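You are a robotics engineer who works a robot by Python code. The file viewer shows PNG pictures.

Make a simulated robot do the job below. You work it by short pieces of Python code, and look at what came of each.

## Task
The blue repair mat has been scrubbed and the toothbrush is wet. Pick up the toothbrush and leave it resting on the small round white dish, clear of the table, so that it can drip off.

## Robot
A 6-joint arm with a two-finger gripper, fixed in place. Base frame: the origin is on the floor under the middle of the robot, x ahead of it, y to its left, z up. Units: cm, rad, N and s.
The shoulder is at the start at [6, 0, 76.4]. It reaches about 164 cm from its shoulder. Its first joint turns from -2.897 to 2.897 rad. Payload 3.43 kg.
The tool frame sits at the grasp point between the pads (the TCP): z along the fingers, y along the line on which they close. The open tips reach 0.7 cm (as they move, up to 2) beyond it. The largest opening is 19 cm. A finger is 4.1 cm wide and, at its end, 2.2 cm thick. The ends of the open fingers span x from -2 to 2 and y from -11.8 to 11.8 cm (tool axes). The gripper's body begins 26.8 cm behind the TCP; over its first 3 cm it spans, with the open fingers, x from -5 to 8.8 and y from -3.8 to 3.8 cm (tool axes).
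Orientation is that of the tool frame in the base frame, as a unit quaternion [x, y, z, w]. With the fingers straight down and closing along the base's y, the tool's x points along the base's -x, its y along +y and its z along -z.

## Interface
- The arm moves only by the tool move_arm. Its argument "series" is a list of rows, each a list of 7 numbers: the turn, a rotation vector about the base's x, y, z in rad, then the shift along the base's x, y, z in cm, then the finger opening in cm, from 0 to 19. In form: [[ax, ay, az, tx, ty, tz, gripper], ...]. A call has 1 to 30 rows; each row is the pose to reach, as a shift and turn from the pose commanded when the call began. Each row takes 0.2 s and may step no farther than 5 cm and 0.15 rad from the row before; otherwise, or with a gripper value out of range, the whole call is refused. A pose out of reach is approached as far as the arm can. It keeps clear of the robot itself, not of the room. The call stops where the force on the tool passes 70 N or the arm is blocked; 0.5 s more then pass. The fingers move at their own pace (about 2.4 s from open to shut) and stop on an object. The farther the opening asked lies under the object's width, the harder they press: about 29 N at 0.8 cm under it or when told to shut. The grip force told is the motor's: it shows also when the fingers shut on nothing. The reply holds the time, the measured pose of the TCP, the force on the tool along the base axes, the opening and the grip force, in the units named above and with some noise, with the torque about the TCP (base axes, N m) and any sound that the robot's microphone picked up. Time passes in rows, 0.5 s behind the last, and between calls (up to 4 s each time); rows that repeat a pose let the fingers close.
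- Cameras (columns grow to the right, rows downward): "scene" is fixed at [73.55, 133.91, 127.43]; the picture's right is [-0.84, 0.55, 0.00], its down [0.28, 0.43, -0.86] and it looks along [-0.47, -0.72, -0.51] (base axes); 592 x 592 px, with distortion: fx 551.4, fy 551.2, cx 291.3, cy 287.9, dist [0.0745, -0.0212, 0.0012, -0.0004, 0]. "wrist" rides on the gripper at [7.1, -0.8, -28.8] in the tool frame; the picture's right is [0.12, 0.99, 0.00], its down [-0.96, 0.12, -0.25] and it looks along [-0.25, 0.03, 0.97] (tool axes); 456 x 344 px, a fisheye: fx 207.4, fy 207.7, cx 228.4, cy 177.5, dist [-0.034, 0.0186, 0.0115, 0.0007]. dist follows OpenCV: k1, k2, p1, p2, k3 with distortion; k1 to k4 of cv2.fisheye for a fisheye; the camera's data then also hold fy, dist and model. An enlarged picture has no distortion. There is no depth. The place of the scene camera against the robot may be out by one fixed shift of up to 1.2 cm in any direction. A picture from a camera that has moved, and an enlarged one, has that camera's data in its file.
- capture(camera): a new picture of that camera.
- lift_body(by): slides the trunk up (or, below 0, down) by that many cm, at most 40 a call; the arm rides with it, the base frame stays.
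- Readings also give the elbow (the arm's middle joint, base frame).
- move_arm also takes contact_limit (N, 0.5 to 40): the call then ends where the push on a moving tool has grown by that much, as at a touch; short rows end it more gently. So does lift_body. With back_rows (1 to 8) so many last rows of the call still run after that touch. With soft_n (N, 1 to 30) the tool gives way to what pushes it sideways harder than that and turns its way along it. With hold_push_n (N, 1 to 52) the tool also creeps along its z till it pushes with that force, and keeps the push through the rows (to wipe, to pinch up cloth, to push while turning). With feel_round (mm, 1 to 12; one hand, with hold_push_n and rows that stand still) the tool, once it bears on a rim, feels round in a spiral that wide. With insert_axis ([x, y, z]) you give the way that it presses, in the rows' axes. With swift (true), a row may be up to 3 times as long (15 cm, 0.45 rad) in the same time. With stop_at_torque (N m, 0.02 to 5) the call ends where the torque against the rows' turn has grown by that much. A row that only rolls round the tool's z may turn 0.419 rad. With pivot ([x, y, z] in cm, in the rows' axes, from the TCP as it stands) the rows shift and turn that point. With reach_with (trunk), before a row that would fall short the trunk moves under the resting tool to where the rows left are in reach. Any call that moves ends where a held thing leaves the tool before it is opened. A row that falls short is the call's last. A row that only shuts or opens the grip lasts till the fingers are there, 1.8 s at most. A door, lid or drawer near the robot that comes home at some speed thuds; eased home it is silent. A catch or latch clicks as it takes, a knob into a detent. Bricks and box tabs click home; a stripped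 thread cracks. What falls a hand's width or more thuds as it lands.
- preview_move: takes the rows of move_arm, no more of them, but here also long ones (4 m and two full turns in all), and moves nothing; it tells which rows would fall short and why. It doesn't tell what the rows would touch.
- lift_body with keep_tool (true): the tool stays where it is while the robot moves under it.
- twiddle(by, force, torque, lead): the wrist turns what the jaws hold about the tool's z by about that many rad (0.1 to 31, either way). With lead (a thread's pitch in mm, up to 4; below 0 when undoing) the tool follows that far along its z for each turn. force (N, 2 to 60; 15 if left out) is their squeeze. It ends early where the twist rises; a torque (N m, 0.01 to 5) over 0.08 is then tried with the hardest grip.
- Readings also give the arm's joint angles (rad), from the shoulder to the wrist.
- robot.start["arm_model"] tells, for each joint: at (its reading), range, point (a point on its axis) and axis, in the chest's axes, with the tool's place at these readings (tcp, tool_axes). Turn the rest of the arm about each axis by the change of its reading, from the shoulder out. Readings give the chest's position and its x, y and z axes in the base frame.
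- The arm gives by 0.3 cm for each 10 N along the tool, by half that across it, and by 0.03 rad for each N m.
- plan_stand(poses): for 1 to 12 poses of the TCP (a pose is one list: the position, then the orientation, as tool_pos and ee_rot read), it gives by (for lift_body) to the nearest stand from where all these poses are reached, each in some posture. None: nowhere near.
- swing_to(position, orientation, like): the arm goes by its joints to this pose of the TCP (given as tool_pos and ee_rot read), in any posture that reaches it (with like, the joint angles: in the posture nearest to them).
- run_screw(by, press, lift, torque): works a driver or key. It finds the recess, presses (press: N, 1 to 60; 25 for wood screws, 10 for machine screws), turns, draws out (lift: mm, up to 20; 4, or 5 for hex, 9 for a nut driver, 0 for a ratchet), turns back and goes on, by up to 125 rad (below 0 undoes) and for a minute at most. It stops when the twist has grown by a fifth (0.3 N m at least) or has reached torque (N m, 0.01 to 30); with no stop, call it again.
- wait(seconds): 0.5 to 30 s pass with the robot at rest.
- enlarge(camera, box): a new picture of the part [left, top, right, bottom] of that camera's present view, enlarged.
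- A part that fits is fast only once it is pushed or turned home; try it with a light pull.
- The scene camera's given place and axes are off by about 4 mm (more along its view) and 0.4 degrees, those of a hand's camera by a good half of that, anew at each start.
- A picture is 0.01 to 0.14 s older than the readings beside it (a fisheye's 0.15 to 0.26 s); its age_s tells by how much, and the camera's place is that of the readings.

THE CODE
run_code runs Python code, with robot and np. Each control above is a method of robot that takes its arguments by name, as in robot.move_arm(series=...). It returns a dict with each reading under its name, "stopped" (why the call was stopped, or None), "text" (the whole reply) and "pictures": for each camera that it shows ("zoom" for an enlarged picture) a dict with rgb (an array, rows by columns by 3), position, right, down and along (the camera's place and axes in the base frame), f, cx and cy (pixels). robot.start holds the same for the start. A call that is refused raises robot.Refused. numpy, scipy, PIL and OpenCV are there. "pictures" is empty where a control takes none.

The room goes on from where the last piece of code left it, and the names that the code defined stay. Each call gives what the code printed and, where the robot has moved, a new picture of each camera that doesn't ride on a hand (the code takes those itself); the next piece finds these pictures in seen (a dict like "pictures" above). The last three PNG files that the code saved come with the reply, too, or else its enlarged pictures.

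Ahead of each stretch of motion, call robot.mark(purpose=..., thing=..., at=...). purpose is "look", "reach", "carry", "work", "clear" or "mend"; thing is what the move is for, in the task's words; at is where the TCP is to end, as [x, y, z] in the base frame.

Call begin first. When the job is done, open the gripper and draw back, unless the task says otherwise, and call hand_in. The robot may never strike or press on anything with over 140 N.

Request:
begin()

```text
The code runs in /workdir/runs/start0.
time: 0.0
tool_pos: [13.9, 96.55, 97.24]
ee_rot: [-0.001, 1.0, 0.0, -0.001]
wrist_force: [-0.4, -0.3, -0.2]
moment: [-0.03, 0.0, 0.03]
width: 19.03
grasp_force: 0.1
joint angles: [-1.491, 0.641, 0.0, 0.859, 0.0, 1.642, 1.491]
elbow: [9.66, 45.91, 130.39]
trunk travel left (down, up): [-13.9, 10.1]
chest position: [0.14, 0.09, 76.44]
chest axes: [[1.0, -0.0002, 0.0], [0.0002, 1.0, -0.0005], [0.0, 0.0005, 1.0]]
at 0 s; pictures: scene
```

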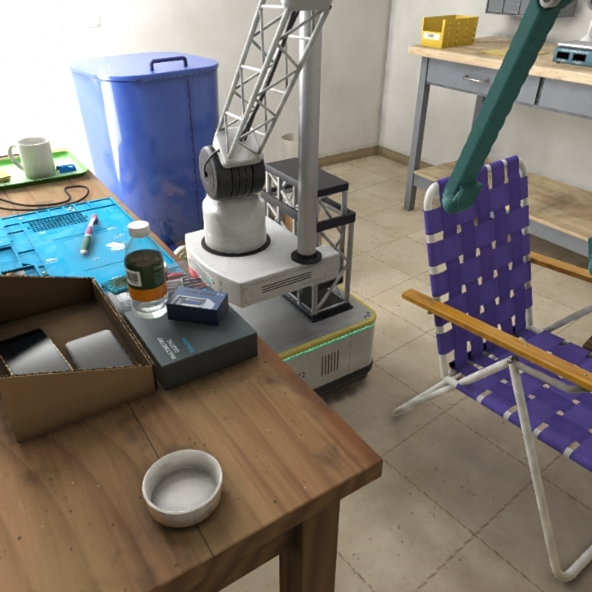

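```python
from PIL import Image
print({k:v for k,v in robot.start.items() if k not in('pictures',)})
def save(p,n,s=1):
    im=Image.fromarray(p['rgb'])
    if s!=1: im=im.resize((int(im.width*s),int(im.height*s)),Image.LANCZOS)
    im.save(n)
w0=robot.capture(camera='wrist')['pictures']['wrist']
print({k:v for k,v in w0.items() if k!='rgb'})
save(w0,'w0.png',2)
z1=robot.enlarge(camera='scene',box=[40,185,140,285])['pictures']['zoom']
save(z1,'z1.png')
print({k:v for k,v in z1.items() if k!='rgb'})
z2=robot.enlarge(camera='scene',box=[122,428,242,548])['pictures']['zoom']
save(z2,'z2.png')
print({k:v for k,v in z2.items() if k!='rgb'})
```

```text
{'stopped': None, 'text': 'time: 0.0\ntool_pos: [13.9, 96.55, 97.24]\nee_rot: [-0.001, 1.0, 0.0, -0.001]\nwrist_force: [-0.4, -0.3, -0.2]\nmoment: [-0.03, 0.0, 0.03]\nwidth: 19.03\ngrasp_force: 0.1\njoint angles: [-1.491, 0.641, 0.0, 0.859, 0.0, 1.642, 1.491]\nelbow: [9.66, 45.91, 130.39]\ntrunk travel left (down, up): [-13.9, 10.1]\nchest position: [0.14, 0.09, 76.44]\nchest axes: [[1.0, -0.0002, 0.0], [0.0002, 1.0, -0.0005], [0.0, 0.0005, 1.0]]', 'time': 0.0, 'tool_pos': [13.9, 96.55, 97.24], 'ee_rot': [-0.001, 1.0, 0.0, -0.001], 'wrist_force': [-0.4, -0.3, -0.2], 'moment': [-0.03, 0.0, 0.03], 'width': 19.03, 'grasp_force': 0.1, 'joint angles': [-1.491, 0.641, 0.0, 0.859, 0.0, 1.642, 1.491], 'elbow': [9.66, 45.91, 130.39], 'trunk travel left (down, up)': [-13.9, 10.1], 'chest position': [0.14, 0.09, 76.44], 'chest axes': [[1.0, -0.0002, 0.0], [0.0002, 1.0, -0.0005], [0.0, 0.0005, 1.0]], 'arm_model': {'at': [-1.48964, 0.64036, 0.0, 0.85853, 0.0, 1.6427, 1.48981], 'range': [[-2.86234, 2.86234], [-1.46608, 2.05949], [0.0, 0.0], [0.03491, 2.56563], [-2.86234, 2.86234], [-2.00713, 2.00713], [-3.00197, 3.00197]], 'point': [[6.0, -0.03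, -21.43], [6.0, -0.04, 0.01], [7.03, 12.6, 17.04], [9.74, 45.88, 53.93], [11.03, 61.84, 59.86], [13.85, 96.48, 62.38], [13.85, 96.48, 55.38]], 'axis': [[0.0, 0.0005, -1.0], [-0.9967, 0.0811, 0.0], [0.0, 0.0, 0.0], [-0.9967, 0.0811, 0.0], [0.0808, 0.9941, 0.0723], [-0.9967, 0.0811, 0.0], [0.0, 0.0005, -1.0]], 'slides': [False, False, False, False, False, False, False], 'tcp': [13.85, 96.5, 20.88], 'tool_axes': [[-1.0, 0.0002, 0.0], [0.0002, 1.0, 0.0005], [0.0, 0.0005, -1.0]]}}
{'position': array([  6.71,  95.75, 126.06]), 'right': array([-1.185e-01,  9.929e-01,  2.000e-04]), 'down': array([0.9619, 0.1147, 0.2481]), 'along': array([ 0.2463,  0.0296, -0.9688]), 'f': 207.4, 'cx': 228.4, 'cy': 177.5, 'fy': 207.7, 'dist': array([-0.034 ,  0.0186,  0.0115,  0.0007]), 'model': 'fisheye', 'age_s': 0.205}
{'position': array([ 73.55, 133.91, 127.43]), 'right': array([-0.8369,  0.5474,  0.    ]), 'down': array([ 0.2805,  0.4288, -0.8587]), 'along': array([-0.4701, -0.7187, -0.5124]), 'f': 3288.4, 'cx': 1482.1, 'cy': 609.4, 'age_s': 0.04}
{'position': array([ 73.55, 133.91, 127.43]), 'right': array([-0.8369,  0.5474,  0.    ]), 'down': array([ 0.2805,  0.4288, -0.8587]), 'along': array([-0.4701, -0.7187, -0.5124]), 'f': 2746.0, 'cx': 833.0, 'cy': -685.7, 'age_s': 0.04}
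at 0 s; pictures: w0.png, z1.png, z2.png
```

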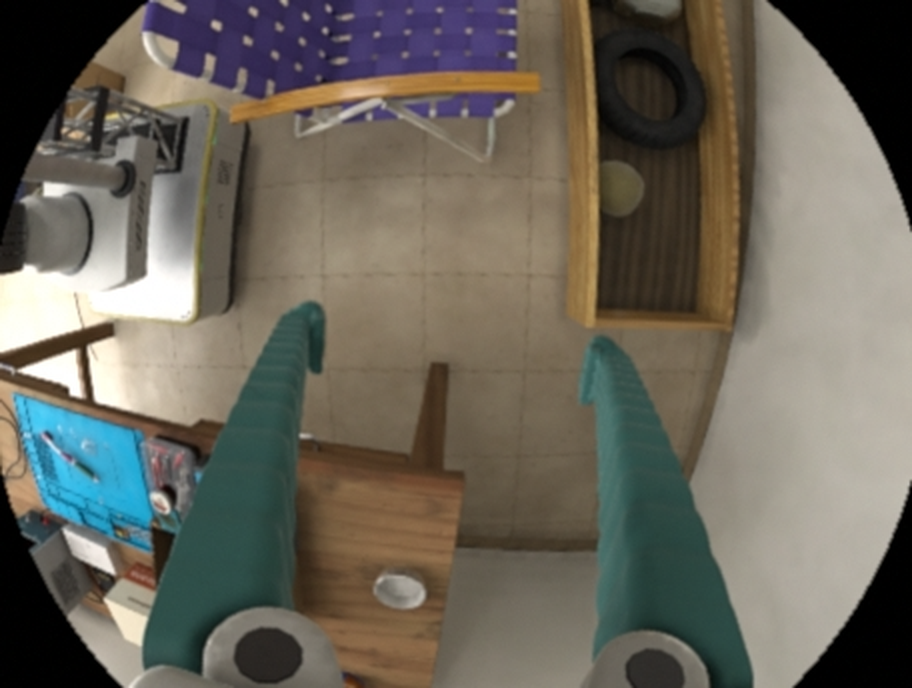

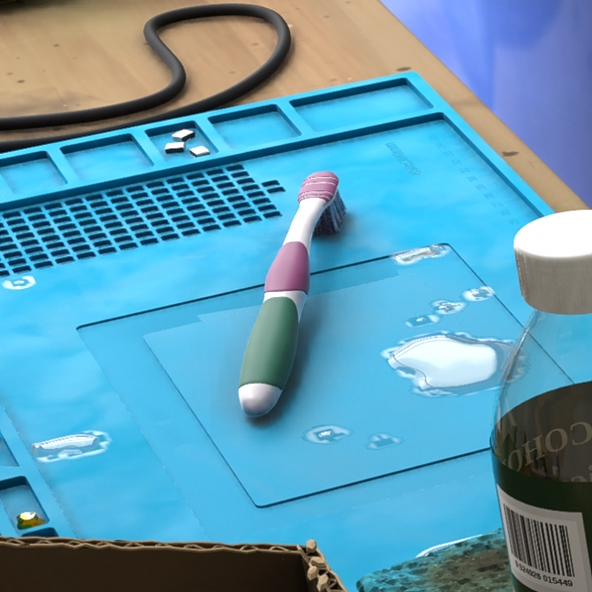

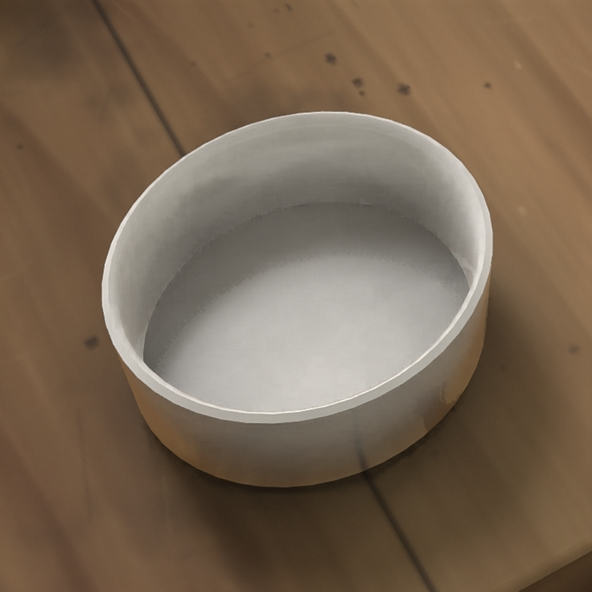

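```python
z3=robot.enlarge(camera='wrist',box=[5,195,75,265])['pictures']['zoom']
save(z3,'z3.png')
print({k:v for k,v in z3.items() if k!='rgb'},z3['rgb'].shape)
z4=robot.enlarge(camera='wrist',box=[170,265,230,325])['pictures']['zoom']
save(z4,'z4.png')
print({k:v for k,v in z4.items() if k!='rgb'},z4['rgb'].shape)
s0=robot.capture(camera='scene')['pictures']['scene']
save(s0,'s0.png',2)
print({k:v for k,v in s0.items() if k!='rgb'})
```

```text
{'position': array([  6.71,  95.75, 126.06]), 'right': array([-1.185e-01,  9.929e-01,  2.000e-04]), 'down': array([0.9619, 0.1147, 0.2481]), 'along': array([ 0.2463,  0.0296, -0.9688]), 'f': 223.7, 'cx': 479.6, 'cy': -23.9, 'age_s': 0.205} (456, 456, 3)
{'position': array([  6.71,  95.75, 126.06]), 'right': array([-1.185e-01,  9.929e-01,  2.000e-04]), 'down': array([0.9619, 0.1147, 0.2481]), 'along': array([ 0.2463,  0.0296, -0.9688]), 'f': 1002.0, 'cx': 403.1, 'cy': -451.8, 'age_s': 0.205} (456, 456, 3)
{'position': array([ 73.55, 133.91, 127.43]), 'right': array([-0.8369,  0.5474,  0.    ]), 'down': array([ 0.2805,  0.4288, -0.8587]), 'along': array([-0.4701, -0.7187, -0.5124]), 'f': 551.4, 'cx': 291.3, 'cy': 287.9, 'fy': 551.2, 'dist': array([ 0.0745, -0.0212,  0.0012, -0.0004,  0.    ]), 'model': 'radial', 'age_s': 0.04}
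at 0 s; pictures: z3.png, z4.png, s0.png
```

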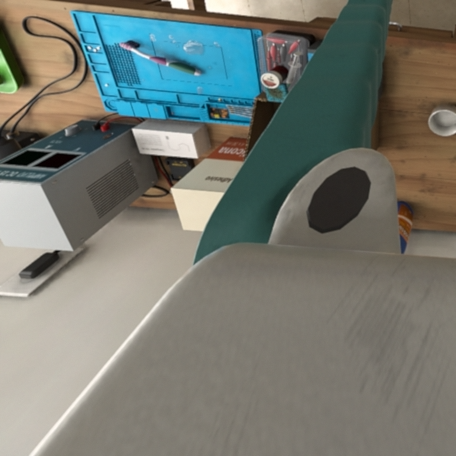

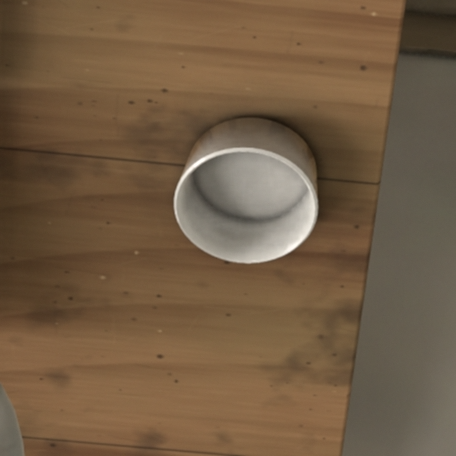

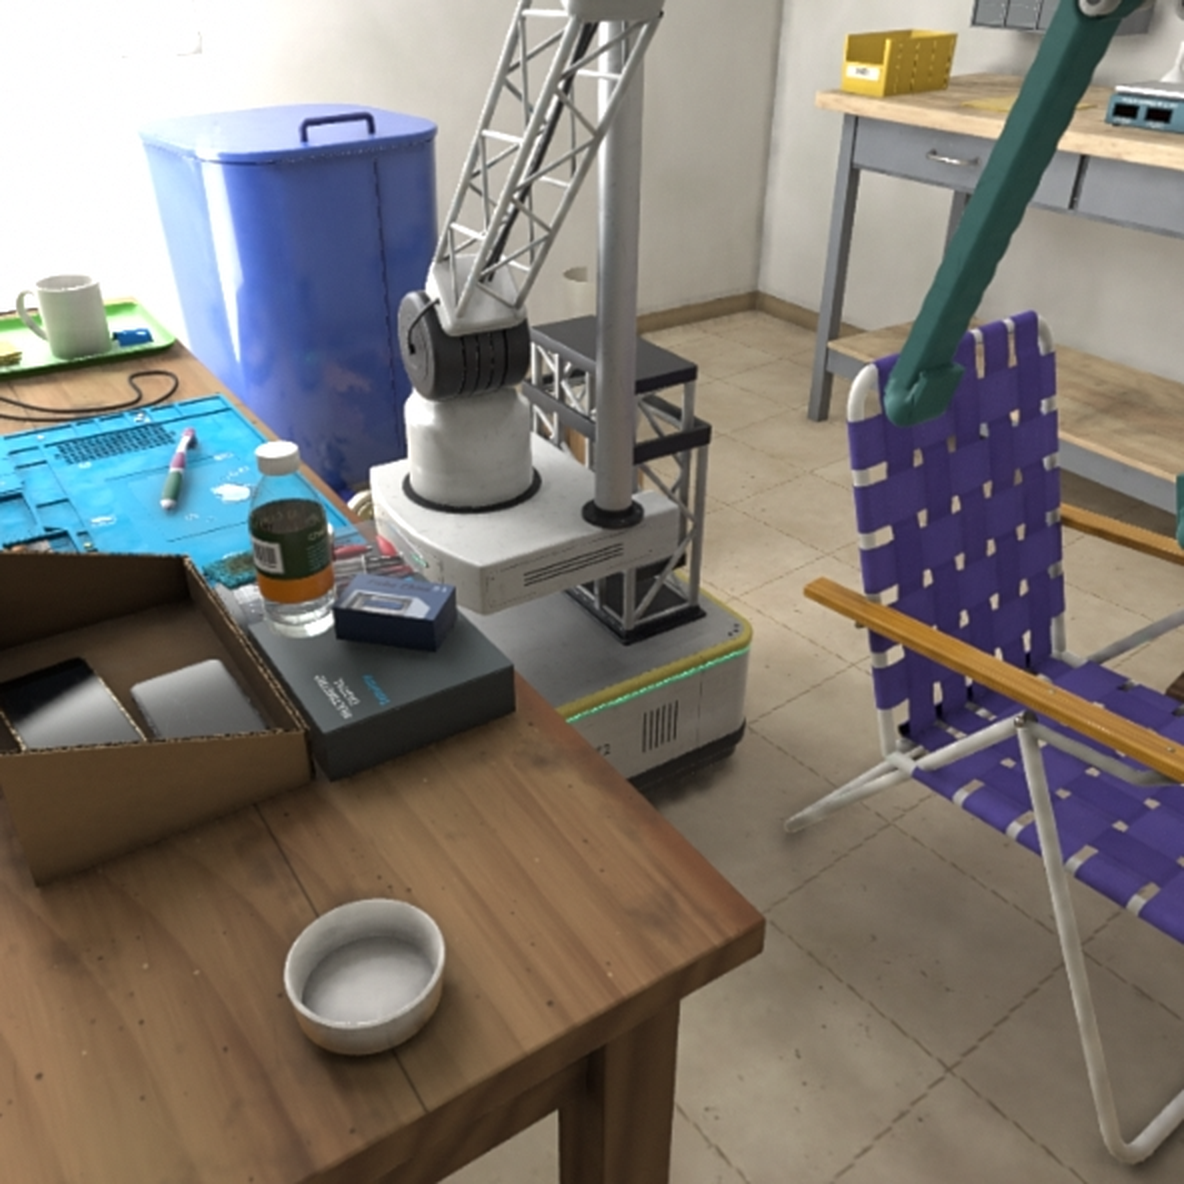

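```python
import cv2
from scipy.optimize import least_squares
def ray(p,uv):
    u,v=uv
    if 'model' in p:
        K=np.array([[p['f'],0,p['cx']],[0,p['fy'],p['cy']],[0,0,1]])
        pt=np.array([[[u,v]]],float)
        if p['model']=='fisheye': x,y=cv2.fisheye.undistortPoints(pt,K,np.array(p['dist'],float))[0,0]
        else: x,y=cv2.undistortPoints(pt,K,np.array(p['dist'],float))[0,0]
    else:
        x=(u-p['cx'])/p['f'];y=(v-p['cy'])/p['f']
    d=x*np.array(p['right'])+y*np.array(p['down'])+np.array(p['along'])
    return np.array(p['position'],float),d/np.linalg.norm(d)
def tri(*rs):
    A=np.zeros((3,3));b=np.zeros(3)
    for o,d in rs:
        M=np.eye(3)-np.outer(d,d);A+=M;b+=M@o
    X=np.linalg.solve(A,b)
    return X.round(2),[round(float(np.linalg.norm(np.cross(X-o,d))),2) for o,d in rs]
def onz(p,uv,z):
    o,d=ray(p,uv);return o+d*(z-o[2])/d[2]
def proj(p,X):
    X=np.atleast_2d(X)-np.array(p['position'])
    c=np.stack([X@p['right'],X@p['down'],X@p['along']],1)
    if 'model' in p:
        K=np.array([[p['f'],0,p['cx']],[0,p['fy'],p['cy']],[0,0,1]])
        if p['model']=='fisheye': return cv2.fisheye.projectPoints(c[None],np.zeros(3),np.zeros(3),K,np.array(p['dist'],float))[0][0]
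        return cv2.projectPoints(c,np.zeros(3),np.zeros(3),K,np.array(p['dist'],float))[0][:,0]
    return np.stack([p['cx']+p['f']*c[:,0]/c[:,2],p['cy']+p['f']*c[:,1]/c[:,2]],1)
print('table corner',tri(ray(s0,(764/2,918/2)),ray(w0,(465/2,474/2))))
print('dish rim c',tri(ray(z2,(297,266)),ray(z4,(246,205))))
print('tb tail',tri(ray(z1,(256,408)),ray(z3,(203,73))))
print('tb head',tri(ray(z1,(323,177)),ray(z3,(121,44))))
z5=robot.enlarge(camera='wrist',box=[16,210,54,248])['pictures']['zoom']
save(z5,'z5.png',2)
print({k:v for k,v in z5.items() if k!='rgb'})
z6=robot.enlarge(camera='scene',box=[62,208,117,263])['pictures']['zoom']
save(z6,'z6.png',1.5)
print('bottle cap',tri(ray(s0,(277/2,449/2)),ray(z3,(270,80))))
```

```text
table corner (array([ 37.65, 100.21,  74.11]), [0.49, 0.49])
dish rim c (array([60.63, 92.55, 77.68]), [0.19, 0.19])
tb tail (array([54.  , 28.63, 76.08]), [0.32, 0.32])
tb head (array([46.78, 11.73, 76.95]), [0.06, 0.06])
{'position': array([  6.71,  95.75, 126.06]), 'right': array([-1.185e-01,  9.929e-01,  2.000e-04]), 'down': array([0.9619, 0.1147, 0.2481]), 'along': array([ 0.2463,  0.0296, -0.9688]), 'f': 759.6, 'cx': 1329.9, 'cy': -74.1, 'age_s': 0.205}
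bottle cap (array([47.6 , 52.33, 86.95]), [3.62, 3.62])
at 0 s; pictures: z5.png, z6.png
```

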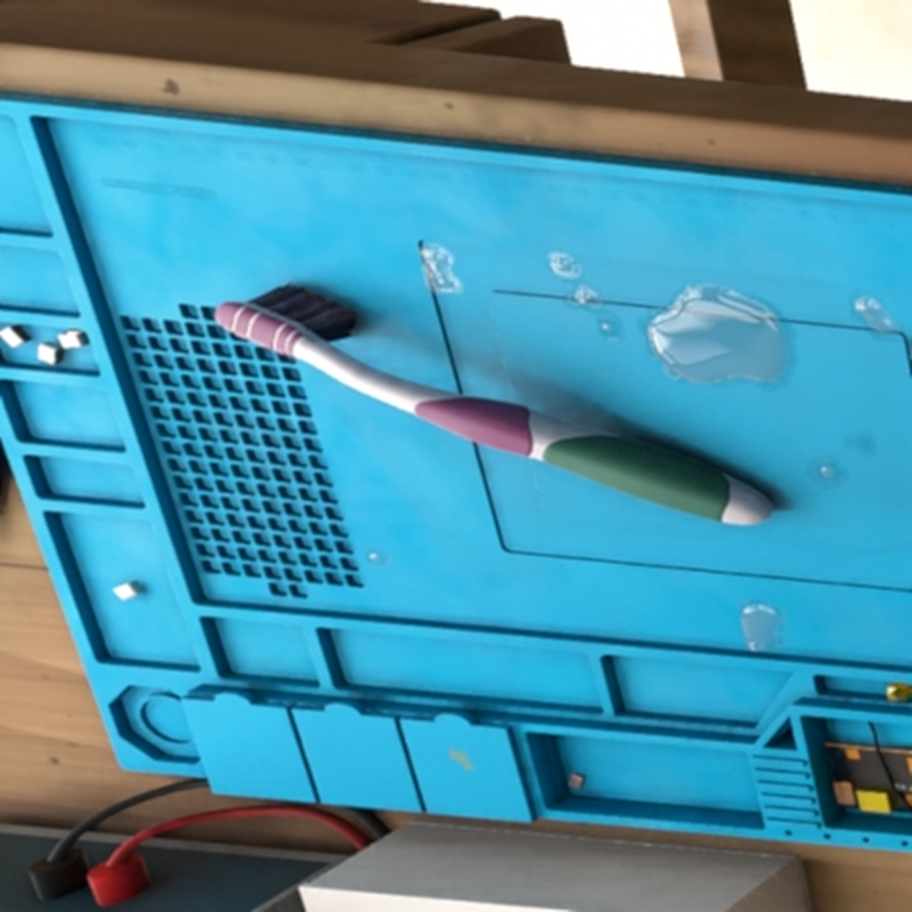

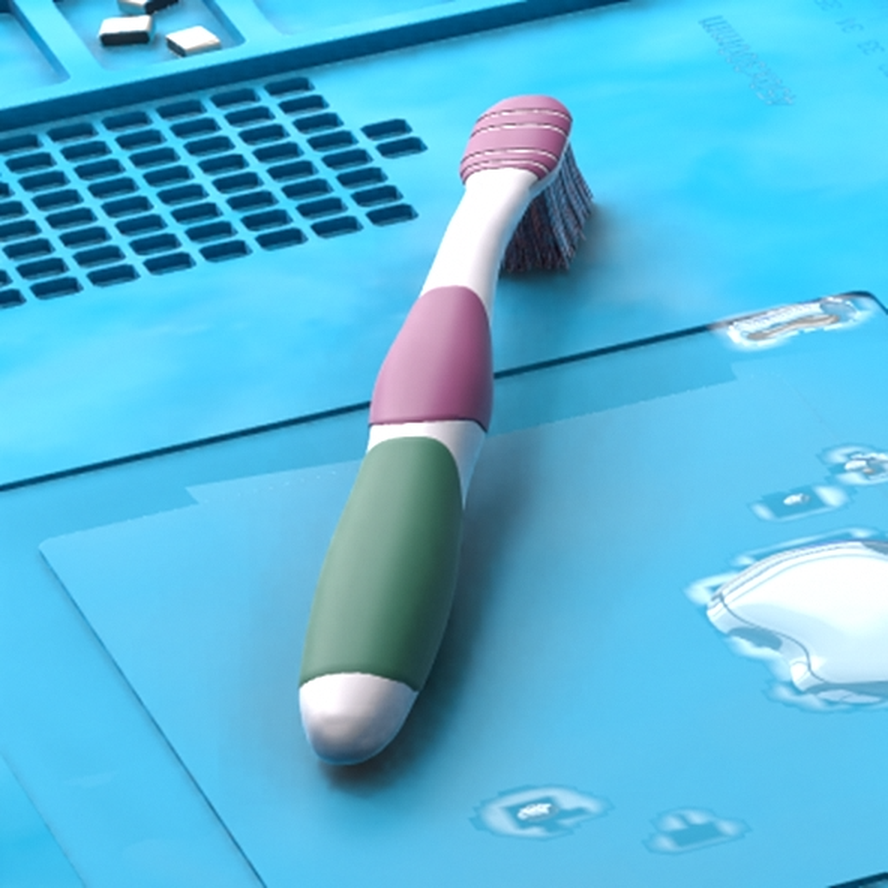

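```python
def Z5(u,v): return ray(z5,(u/2,v/2))
def Z6(u,v): return ray(z6,(u/1.5,v/1.5))
print('tail',tri(Z6(340,745),Z5(772,510)))
print('green/white tail top',tri(Z6(358,674),Z5(727,503)))
print('pink/white top',tri(Z6(430,420),Z5(531,433)))
print('pink tip',tri(Z6(452,287),Z5(417,409)))
print('head end of pink',tri(Z6(503,168),Z5(294,347)))
print('head tip',tri(Z6(532,97),Z5(216,311)))
print('mat recess corner A',tri(ray(z1,(77,326)),Z5(503,550)))
print('mat recess corner B',tri(ray(z1,(447,243)),Z5(420,241)))
print('drop',tri(ray(z1,(326,434)),Z5(826,470)))
print('chip',tri(ray(z1,(199,150)),Z5(72,338)))
print('gold',tri(ray(z1,(30,518)),Z5(899,691)))
# rim
rim2=[(102,295),(110,336),(135,375),(180,407),(260,423),(340,411),(410,378),(465,325),(493,245),(478,185),(430,135),(330,111),(250,123),(185,155),(130,210)]
rim4=[(174,205),(182,177),(210,155),(243,148),(280,157),(308,181),(318,208),(308,237),(280,257),(246,263),(210,255),(184,234)]
for z in (77,77.5,78,78.5,79):
    for nm,p,pts in(('scene',z2,rim2),('wrist',z4,rim4)):
        P=np.array([onz(p,q,z)[:2] for q in pts])
        r=least_squares(lambda c:np.linalg.norm(P-c[:2],axis=1)-c[2],[60,92,4])
        print(z,nm,r.x.round(2),r.fun.std().round(3))
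for z in (74,74.5,75):
    print(z,'dish foot',onz(z2,(280,487),z).round(2),onz(z4,(250,117),z).round(2),'box corner',onz(s0,(331/2,781/2),z).round(1),onz(s0,(515/2,710/2),z).round(1),'carton',onz(s0,(312/2,778/2),z).round(1),onz(s0,(38/2,884/2),z).round(1))
for z in (78,79,80): print('box top corner',onz(s0,(514/2,667/2),z).round(1),'bottle foot',onz(s0,(301/2,615/2),z).round(1))
for z in (92,94,96,98): print('cap',onz(s0,(277/2,449/2),z).round(1))
```

```text
tail (array([54.06, 28.26, 75.97]), [0.23, 0.23])
green/white tail top (array([53.5 , 27.26, 76.41]), [0.19, 0.19])
pink/white top (array([50.82, 21.24, 76.85]), [0.18, 0.18])
pink tip (array([49.65, 18.4 , 77.45]), [0.1, 0.1])
head end of pink (array([47.79, 14.12, 77.16]), [0.1, 0.1])
head tip (array([46.67, 11.58, 77.06]), [0.08, 0.08])
mat recess corner A (array([57.4, 17.2, 75.6]), [0.12, 0.12])
mat recess corner B (array([43.97, 17.32, 75.59]), [0.08, 0.08])
drop (array([52.32, 30.19, 75.49]), [0.12, 0.12])
chip (array([49.53,  3.71, 75.8 ]), [0.12, 0.12])
gold (array([62.11, 31.67, 75.88]), [0.17, 0.17])
77 scene [60.36 91.57  4.39] 0.014
77 wrist [61.35 92.64  4.35] 0.031
77.5 scene [60.49 91.99  4.34] 0.014
77.5 wrist [60.79 92.67  4.3 ] 0.031
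78 scene [60.63 92.41  4.3 ] 0.014
78 wrist [60.23 92.7   4.26] 0.03
78.5 scene [60.76 92.83  4.26] 0.014
78.5 wrist [59.68 92.73  4.21] 0.03
79 scene [60.89 93.25  4.21] 0.014
79 wrist [59.12 92.76  4.17] 0.03
74 dish foot [62.5  94.66 74.  ] [57.67 92.17 74.  ] box corner [55.3 73.1 74. ] [40.2 73.3 74. ] carton [56.4 72.1 74. ] [74.3 72.  74. ]
74.5 dish foot [62.61 95.03 74.5 ] [57.18 92.2  74.5 ] box corner [55.5 73.7 74.5] [40.5 73.8 74.5] carton [56.5 72.6 74.5] [74.3 72.5 74.5]
75 dish foot [62.71 95.39 75.  ] [56.69 92.24 75.  ] box corner [55.7 74.3 75. ] [40.8 74.4 75. ] carton [56.7 73.2 75. ] [74.3 73.1 75. ]
box top corner [40.1 73.1 78. ] bottle foot [51.  57.2 78. ]
box top corner [40.8 74.4 79. ] bottle foot [51.5 58.7 79. ]
box top corner [41.4 75.6 80. ] bottle foot [51.9 60.3 80. ]
cap [50.3 55.3 92. ]
cap [51.6 59.8 94. ]
cap [52.9 64.2 96. ]
cap [54.2 68.6 98. ]
at 0 s; pictures: none, as the robot has not moved
```

```python
from scipy.spatial.transform import Rotation as Rot
def prof(n,a=0.25):
    t=np.linspace(0,1,2001);v=np.minimum(1,np.minimum(t,1-t)/a);v=v*v*(3-2*v)
    s=np.cumsum(v);s=(s-s[0])/(s[-1]-s[0]);return np.interp(np.arange(1,n+1)/n,t,s)
def sm(x): x=np.clip(x,0,1);return x*x*(3-2*x)
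def bez(P,n,a=0.25):
    from math import comb
    P=np.array(P,float);t=np.linspace(0,1,1001)[:,None];k=len(P)-1
    C=sum(comb(k,i)*t**i*(1-t)**(k-i)*P[i] for i in range(k+1))
    L=np.r_[0,np.cumsum(np.linalg.norm(np.diff(C,axis=0),axis=1))];s=prof(n,a)
    return np.stack([np.interp(s*L[-1],L,C[:,j]) for j in range(3)],1),s
p0=np.array(robot.start['tool_pos']);R0=Rot.from_quat([0,1,0,0])
hov=np.array([51.0,21.7,84.0]);yaw=np.radians(66.3)
C,s=bez([p0,[30,60,99],[48,25,99],hov],27,0.27)
rows=[[0,0,yaw*si,*(c-p0),19-(19-5.0)*sm(si/0.7)] for c,si in zip(C,s)]
rows=[[float(x) for x in r] for r in rows]
print(np.linalg.norm(np.diff(np.vstack([p0,C]),axis=0),axis=1).max(), np.linalg.norm(C[:,:2]-[51.5,58.7],axis=1).min())
pv=robot.preview_move(series=rows);print(pv['text'])
```

```text
4.465520297714681 18.02604317280912
would fall short: row 6, 7, 8, 9, 10, 11, 12, 13, 14, 15, 16, 17, 18, 19, 20, 21, 22, 23, 24, 25, 26, 27 (row 6: the arm would meet the robot's body; short by 1.3 cm and 0.017 rad; another posture of the arm reaches the last pose; with reach_with the robot looks for a place from which the rows are in reach)
at 0 s; pictures: scene
```

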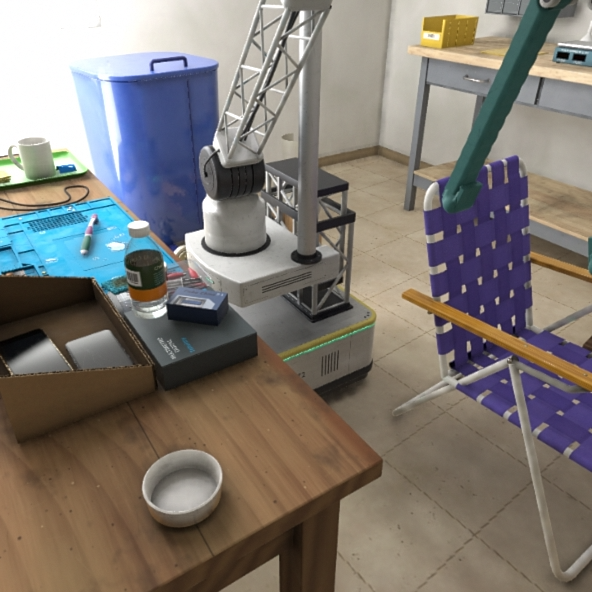

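```python
def mk(P,n,a=0.25):
    C,s=bez(P,n,a)
    rows=[[0,0,yaw*si,*(c-p0),19-(19-5.0)*sm(si/0.7)] for c,si in zip(C,s)]
    rows=[[float(x) for x in r] for r in rows]
    d=np.linalg.norm(C[:,:2]-[51.5,58.7],axis=1);i=d.argmin()
    print('step',np.linalg.norm(np.diff(np.vstack([p0,C]),axis=0),axis=1).max().round(2),'bottle',d[i].round(1),C[i].round(1))
    return rows
cands={}
for k,P in {'a':[p0,[32,84,99],[47,27,102],hov],'b':[p0,[42,90,100],[46,27,103],hov],'c':[p0,[52,92,102],[50,27,105],hov]}.items():
    cands[k]=mk(P,28)
    print(k,robot.preview_move(series=cands[k])['text'])
```

```text
step 4.22 bottle 13.7 [38.2 55.1 97.9]
a would fall short: row 8, 9, 10, 11, 12, 13, 14, 15, 16, 17, 18, 19, 20, 21, 22, 23, 24, 25, 26, 27, 28 (row 8: the arm would meet the robot's body; short by 4.5 cm and 0.052 rad; another posture of the arm reaches the last pose; with reach_with the robot looks for a place from which the rows are in reach)
step 4.37 bottle 10.1 [41.5 57.3 98.7]
b would fall short: row 9, 10, 11, 12, 13, 14, 15, 16, 17, 18, 19, 20, 21, 22, 23, 24, 25, 26, 27, 28 (row 9: the arm would meet the robot's body; short by 0.5 cm and 0.0 rad; another posture of the arm reaches the last pose; with reach_with the robot looks for a place from which the rows are in reach)
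step 4.6 bottle 5.2 [ 46.4  59.4 100.3]
c every row is in reach
at 0 s; pictures: scene
```

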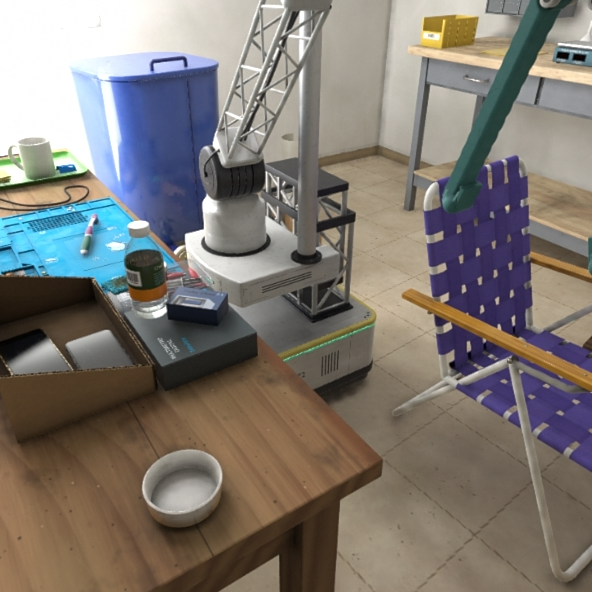

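```python
for k,P in {'d':[p0,[54,94,105],[51,29,111],hov],'e':[p0,[58,95,105],[52,29,111],hov]}.items():
    cands[k]=mk(P,29)
    print(k,robot.preview_move(series=cands[k])['text'])
z7=robot.enlarge(camera='scene',box=[80,200,240,360])['pictures']['zoom'];save(z7,'z7.png')
z8=robot.enlarge(camera='scene',box=[425,150,505,230])['pictures']['zoom'];save(z8,'z8.png')
z9=robot.enlarge(camera='wrist',box=[120,130,190,200])['pictures']['zoom'];save(z9,'z9.png')
```

```text
step 4.61 bottle 3.5 [ 48.3  57.3 103.4]
d every row is in reach
step 4.7 bottle 1.6 [ 50.   58.2 103.4]
e every row is in reach
at 0 s; pictures: scene, z7.png, z8.png, z9.png
```

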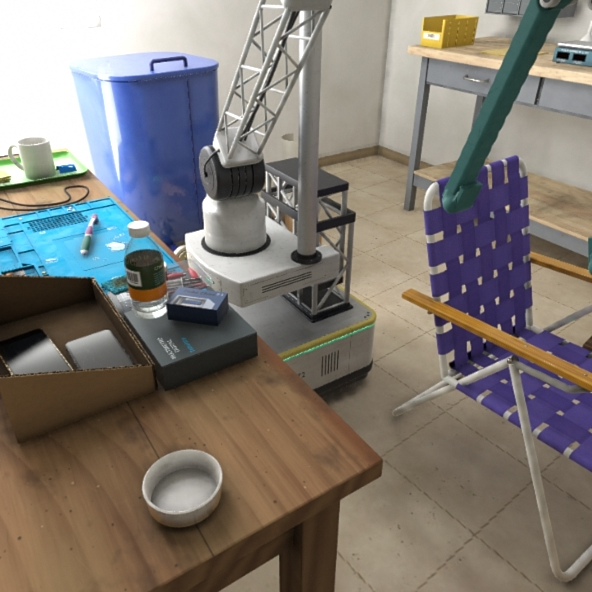

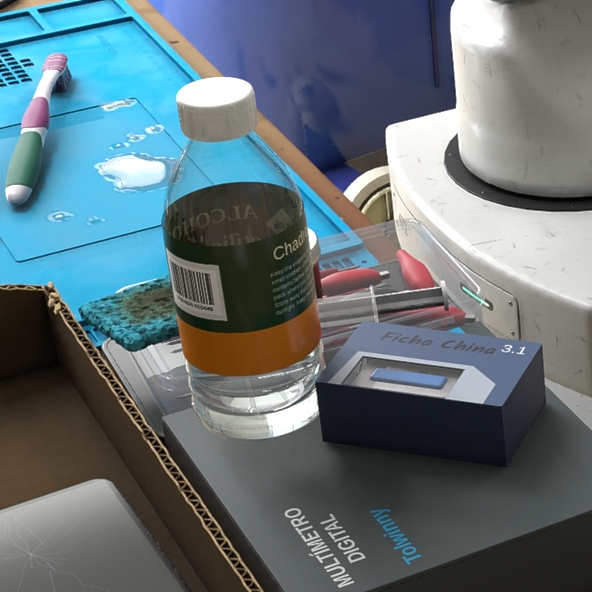

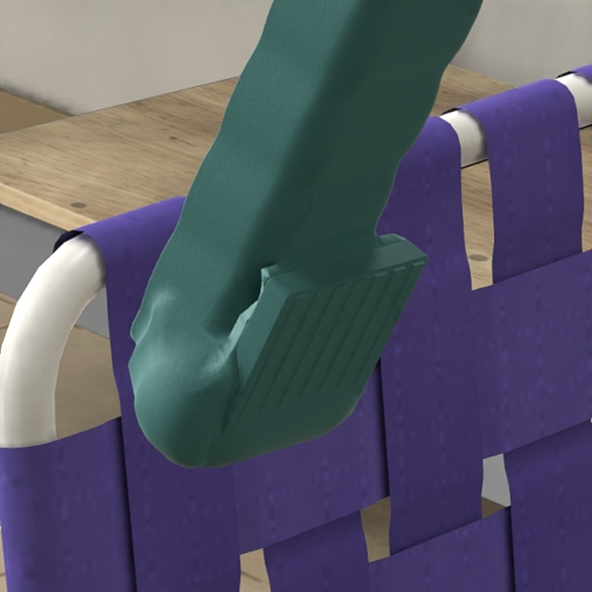

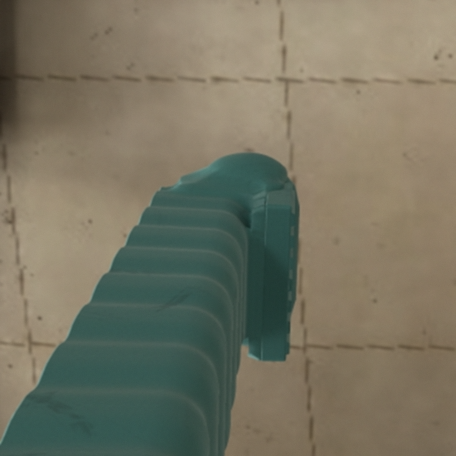

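```python
robot.mark(purpose='reach',thing='toothbrush',at=[51.0,21.7,77.5])
r=robot.move_arm(series=cands['d']);print(r['text'])
cmd_p=hov.copy();cmd_R=Rot.from_rotvec([0,0,yaw])*R0
r1=r
w1=robot.capture(camera='wrist')['pictures']['wrist'];save(w1,'w1.png',2)
print({k:v for k,v in w1.items() if k!='rgb'})
uv=proj(w1,np.array([[54.06,28.26,75.97],[46.67,11.58,77.06]]));print(uv)
c=uv.mean(0)
za=robot.enlarge(camera='wrist',box=[int(c[0]-62),int(c[1]-62),int(c[0]+62),int(c[1]+62)])['pictures']['zoom'];save(za,'za.png',2)
zb=robot.enlarge(camera='scene',box=[40,170,135,265])['pictures']['zoom'];save(zb,'zb.png',1.5)
```

```text
time: 6.3
tool_pos: [50.86, 21.57, 83.93]
ee_rot: [-0.545, 0.838, 0.001, -0.001]
wrist_force: [0.6, 0.1, 0.0]
moment: [-0.01, -0.02, -0.01]
width: 5.11
grasp_force: 0.1
joint angles: [-0.449, -0.021, 0.0, 2.121, 0.0, 1.042, -0.705]
elbow: [9.04, 1.09, 147.23]
joints allow a turn about the tool's z of: [3.665, -2.269]
trunk travel left (down, up): [-13.9, 10.1]
chest position: [0.14, 0.06, 76.44]
chest axes: [[1.0, 0.0, 0.0], [0.0, 1.0, -0.0001], [0.0, 0.0001, 1.0]]
{'position': array([ 48.93,  14.83, 112.91]), 'right': array([-9.557e-01,  2.944e-01,  4.000e-04]), 'down': array([0.2853, 0.9261, 0.2472]), 'along': array([ 0.0723,  0.2363, -0.969 ]), 'f': 207.4, 'cx': 228.4, 'cy': 177.5, 'fy': 207.7, 'dist': array([-0.034 ,  0.0186,  0.0115,  0.0007]), 'model': 'fisheye', 'age_s': 0.198}
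[[223.34741667 202.5417666 ]
 [235.35401191 104.17261311]]
at 6 s; pictures: scene, w1.png, za.png, zb.png
```

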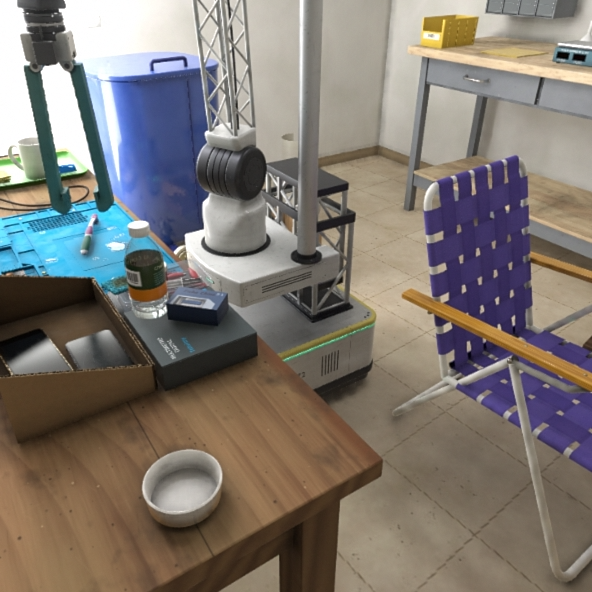

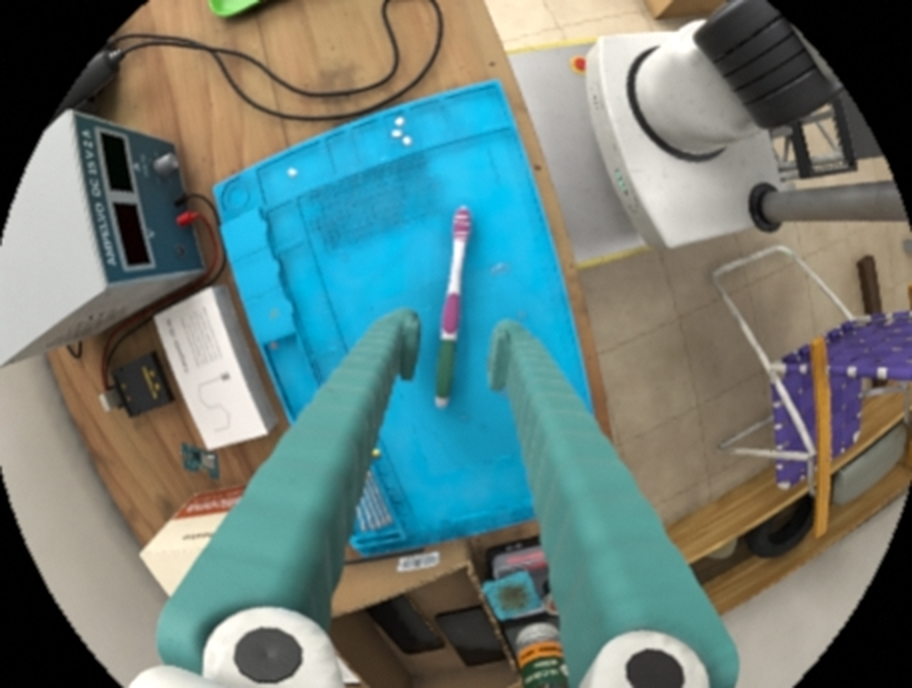

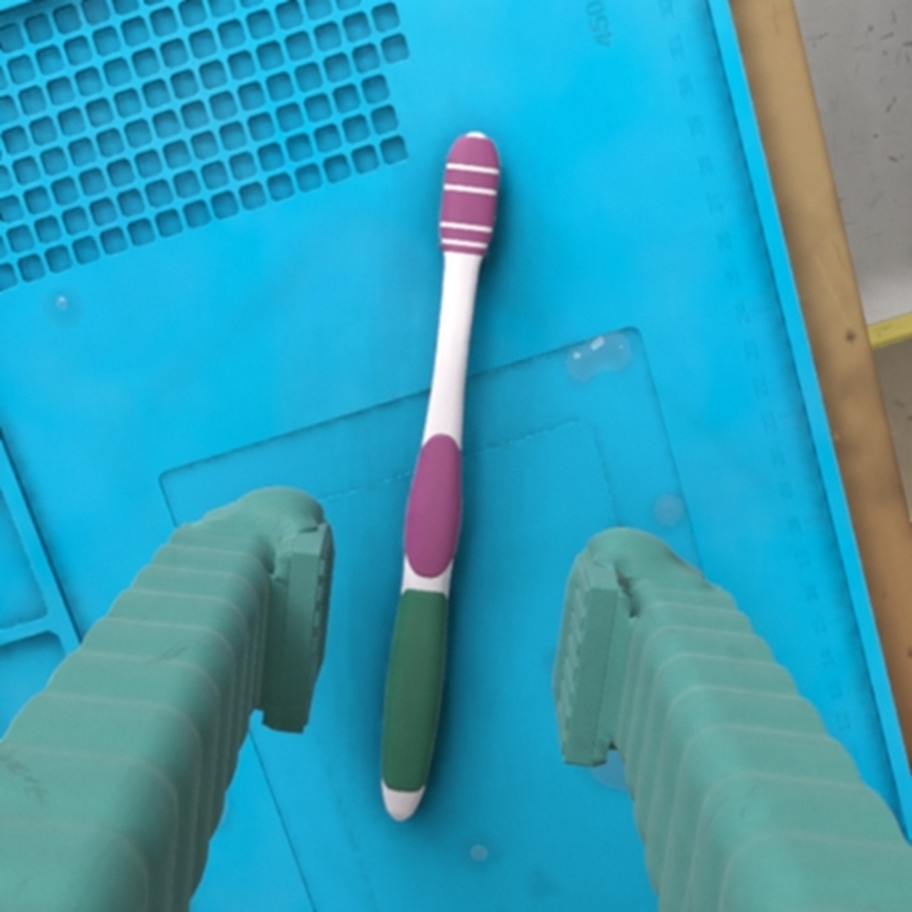

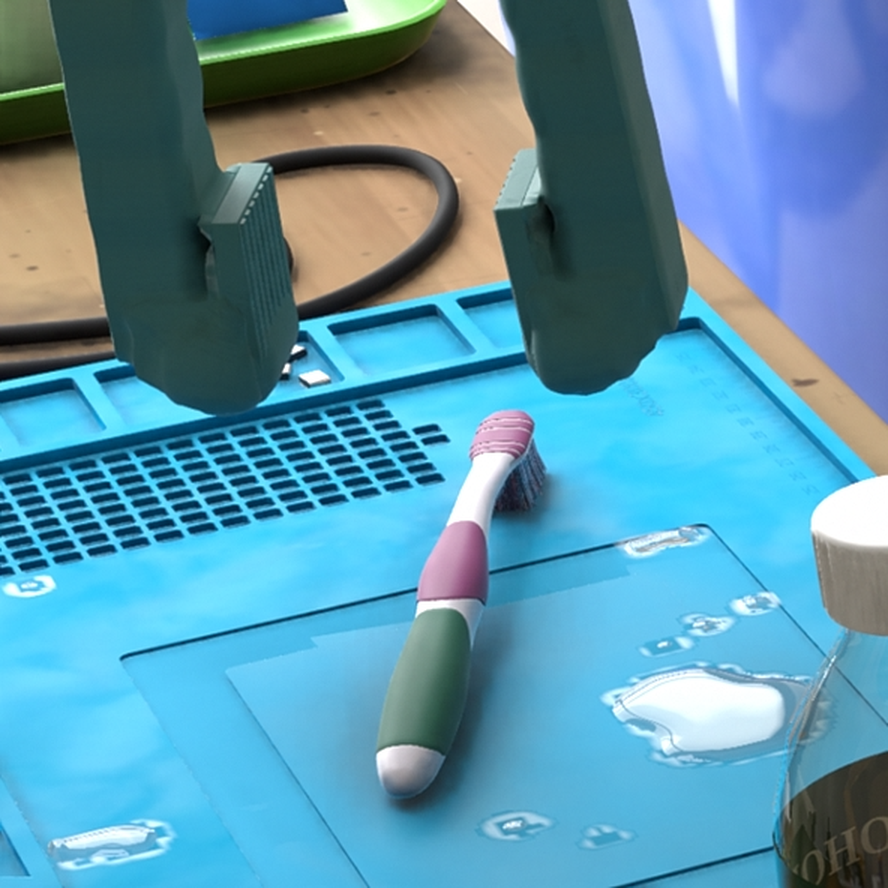

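```python
def ZA(u,v): return ray(za,(u/2-.25,v/2-.25))
def ZB(u,v): return ray(zb,(u/1.5,v/1.5))
F={'tail':(Z6(335,735),Z5(772,510),ZA(400,821)),
'green tail top':(Z6(345,673),Z5(727,505),ZA(402,790)),
'green front top':(Z6(405,436),Z5(545,452),ZA(424,590)),
'pink back top':(Z6(415,422),Z5(531,440),ZA(428,577)),
'pink tip':(Z6(450,287),Z5(417,409),ZA(444,433)),
'head pink':(Z6(497,168),Z5(294,347),ZA(464,253)),
'head tip':(Z6(532,97),Z5(216,311),ZA(476,132)),
'cornerA':(ray(z1,(77,326)),Z5(503,550),ZA(160,474)),
'cornerB':(ray(z1,(447,243)),Z5(420,241),ZA(636,326)),
'drop':(ray(z1,(326,434)),Z5(826,470),ZA(479,853))}
for k,(a,b,c) in F.items(): print(k,'all',tri(a,b,c),'| s+a',tri(a,c),'| w+a',tri(b,c))
# pad corners (top, +y side)
Rt=Rot.from_quat(r1['ee_rot']);pt=np.array(r1['tool_pos'])
for nm,a,b in (('L pad top near',ZB(240,224),ZA(304,731)),('L pad top far',ZB(272,164),ZA(321,555)),('R pad top near',ZB(497,209),ZA(565,764)),('R pad top far',ZB(517,152),ZA(589,586))):
    X,e=tri(a,b);print(nm,X,e,Rt.inv().apply(X-pt).round(2))
# tip in the plane of tool x
def onplane(r_,P,n):
    o,d=r_;return o+d*((P-o)@n)/(d@n)
xa=Rt.apply([1,0,0])
for xx in (-1,-1.5,-2):
    for q in ((225,415),(575,395)):
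        print(xx,Rt.inv().apply(onplane(ZB(*q),pt+xx*xa,xa)-pt).round(2))
zc=robot.enlarge(camera='scene',box=[46,182,82,218])['pictures']['zoom'];save(zc,'zc.png')
```

```text
tail all (array([54.26, 28.3 , 76.09]), [0.28, 0.41, 0.36]) | s+a (array([54.37, 28.28, 76.41]), [0.2, 0.2]) | w+a (array([54.38, 28.33, 75.75]), [0.31, 0.31])
green tail top all (array([53.83, 27.28, 76.47]), [0.23, 0.36, 0.39]) | s+a (array([53.95, 27.31, 76.73]), [0.23, 0.23]) | w+a (array([53.96, 27.29, 76.2 ]), [0.33, 0.33])
green front top all (array([51.54, 21.93, 77.05]), [0.22, 0.23, 0.33]) | s+a (array([51.62, 21.95, 77.25]), [0.24, 0.24]) | w+a (array([51.68, 21.89, 76.81]), [0.23, 0.23])
pink back top all (array([51.24, 21.54, 77.04]), [0.19, 0.35, 0.42]) | s+a (array([51.4 , 21.65, 77.27]), [0.24, 0.24]) | w+a (array([51.35, 21.52, 76.81]), [0.36, 0.36])
pink tip all (array([49.85, 18.14, 77.33]), [0.23, 0.15, 0.27]) | s+a (array([49.89, 18.14, 77.48]), [0.23, 0.23]) | w+a (array([50.  , 18.07, 77.1 ]), [0.14, 0.14])
head pink all (array([48.02, 13.98, 77.08]), [0.2, 0.2, 0.31]) | s+a (array([48.11, 14.05, 77.27]), [0.22, 0.22]) | w+a (array([48.13, 13.9 , 76.85]), [0.21, 0.21])
head tip all (array([46.87, 11.35, 76.94]), [0.25, 0.14, 0.33]) | s+a (array([46.94, 11.41, 77.09]), [0.28, 0.28]) | w+a (array([47.03, 11.23, 76.7 ]), [0.18, 0.18])
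cornerA all (array([57.58, 17.07, 75.56]), [0.2, 0.2, 0.29]) | s+a (array([57.62, 17.09, 75.74]), [0.21, 0.21]) | w+a (array([57.76, 16.99, 75.32]), [0.19, 0.19])
cornerB all (array([44.16, 17.1 , 75.46]), [0.25, 0.13, 0.31]) | s+a (array([44.23, 17.13, 75.58]), [0.27, 0.27]) | w+a (array([44.3 , 17.02, 75.25]), [0.17, 0.17])
drop all (array([52.49, 30.18, 75.49]), [0.18, 0.22, 0.31]) | s+a (array([52.58, 30.19, 75.64]), [0.21, 0.21]) | w+a (array([52.61, 30.17, 75.32]), [0.23, 0.23])
L pad top near [53.97 22.05 86.9 ] [0.21, 0.21] [-1.7  -2.64 -2.98]
L pad top far [52.5  18.8  86.91] [0.24, 0.24] [ 1.87 -2.61 -2.99]
R pad top near [49.2  24.26 86.9 ] [0.24, 0.24] [-1.78  2.62 -2.96]
R pad top far [47.77 20.92 86.84] [0.22, 0.22] [ 1.85  2.57 -2.9 ]
-1 [-1.   -3.79  1.62]
-1 [-1.    3.58  1.68]
-1.5 [-1.5  -3.66  1.42]
-1.5 [-1.5   3.68  1.47]
-2 [-2.   -3.53  1.21]
-2 [-2.    3.78  1.27]
at 6 s; pictures: zc.png
```

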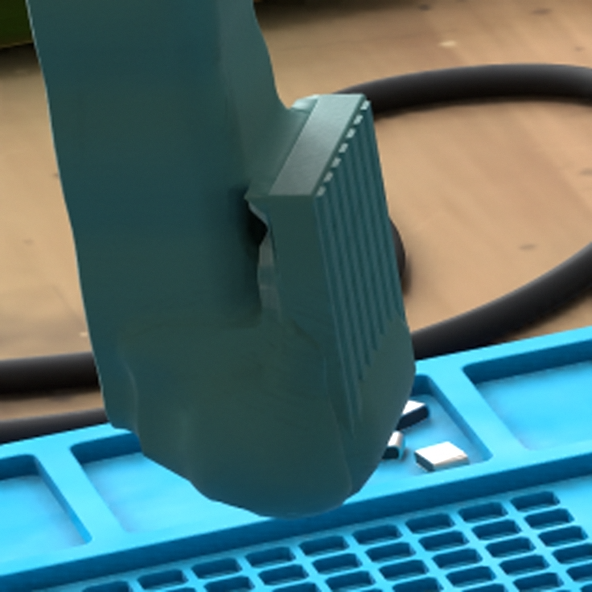

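```python
g=np.array([51.56,21.88,77.2])
robot.mark(purpose='reach',thing='toothbrush',at=[51.56,21.88,77.35])
d=g-np.array(r1['tool_pos'])
zs=[-0.5,-1,-1.5,-2,-2.5,-3,-3.5,-4,-4.5,-5,-5.4,-5.7,-5.95,-6.13,-6.28,-6.4,-6.51,-6.62,float(d[2])]
rows=[[0,0,0.002*sm(-z/3.5),d[0]*sm(-z/3.5),d[1]*sm(-z/3.5),z,5.0-1.0*sm(-z/3)] for z in zs]
rows=[[float(x) for x in q] for q in rows]
r=robot.move_arm(series=rows,contact_limit=2.5);print(r['text'],r['stopped'])
r2=r
zd=robot.enlarge(camera='wrist',box=[155,85,305,235])['pictures']['zoom'];save(zd,'zd.png',2)
ze=robot.enlarge(camera='scene',box=[52,200,122,270])['pictures']['zoom'];save(ze,'ze.png',1.5)
```

```text
time: 11.1
tool_pos: [51.5, 22.03, 77.35]
ee_rot: [-0.548, 0.836, 0.001, -0.001]
wrist_force: [-0.4, 0.0, -0.2]
moment: [0.02, 0.0, 0.01]
width: 4.2
grasp_force: 0.1
joint angles: [-0.449, 0.042, 0.0, 2.201, 0.0, 0.902, -0.712]
elbow: [12.87, 3.33, 146.94]
joints allow a turn about the tool's z of: [3.665, -2.269]
trunk travel left (down, up): [-13.9, 10.1]
chest position: [0.14, 0.06, 76.44]
chest axes: [[1.0, 0.0, 0.0], [0.0, 1.0, -0.0001], [0.0, 0.0001, 1.0]]
stopped in row 19: the force on the tool changed by as much as was asked; the commanded pose now lies on the row's line, as far along as the tool got stopped in row 19: the force on the tool changed by as much as was asked; the commanded pose now lies on the row's line, as far along as the tool got
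at 11 s; pictures: scene, zd.png, ze.png
```

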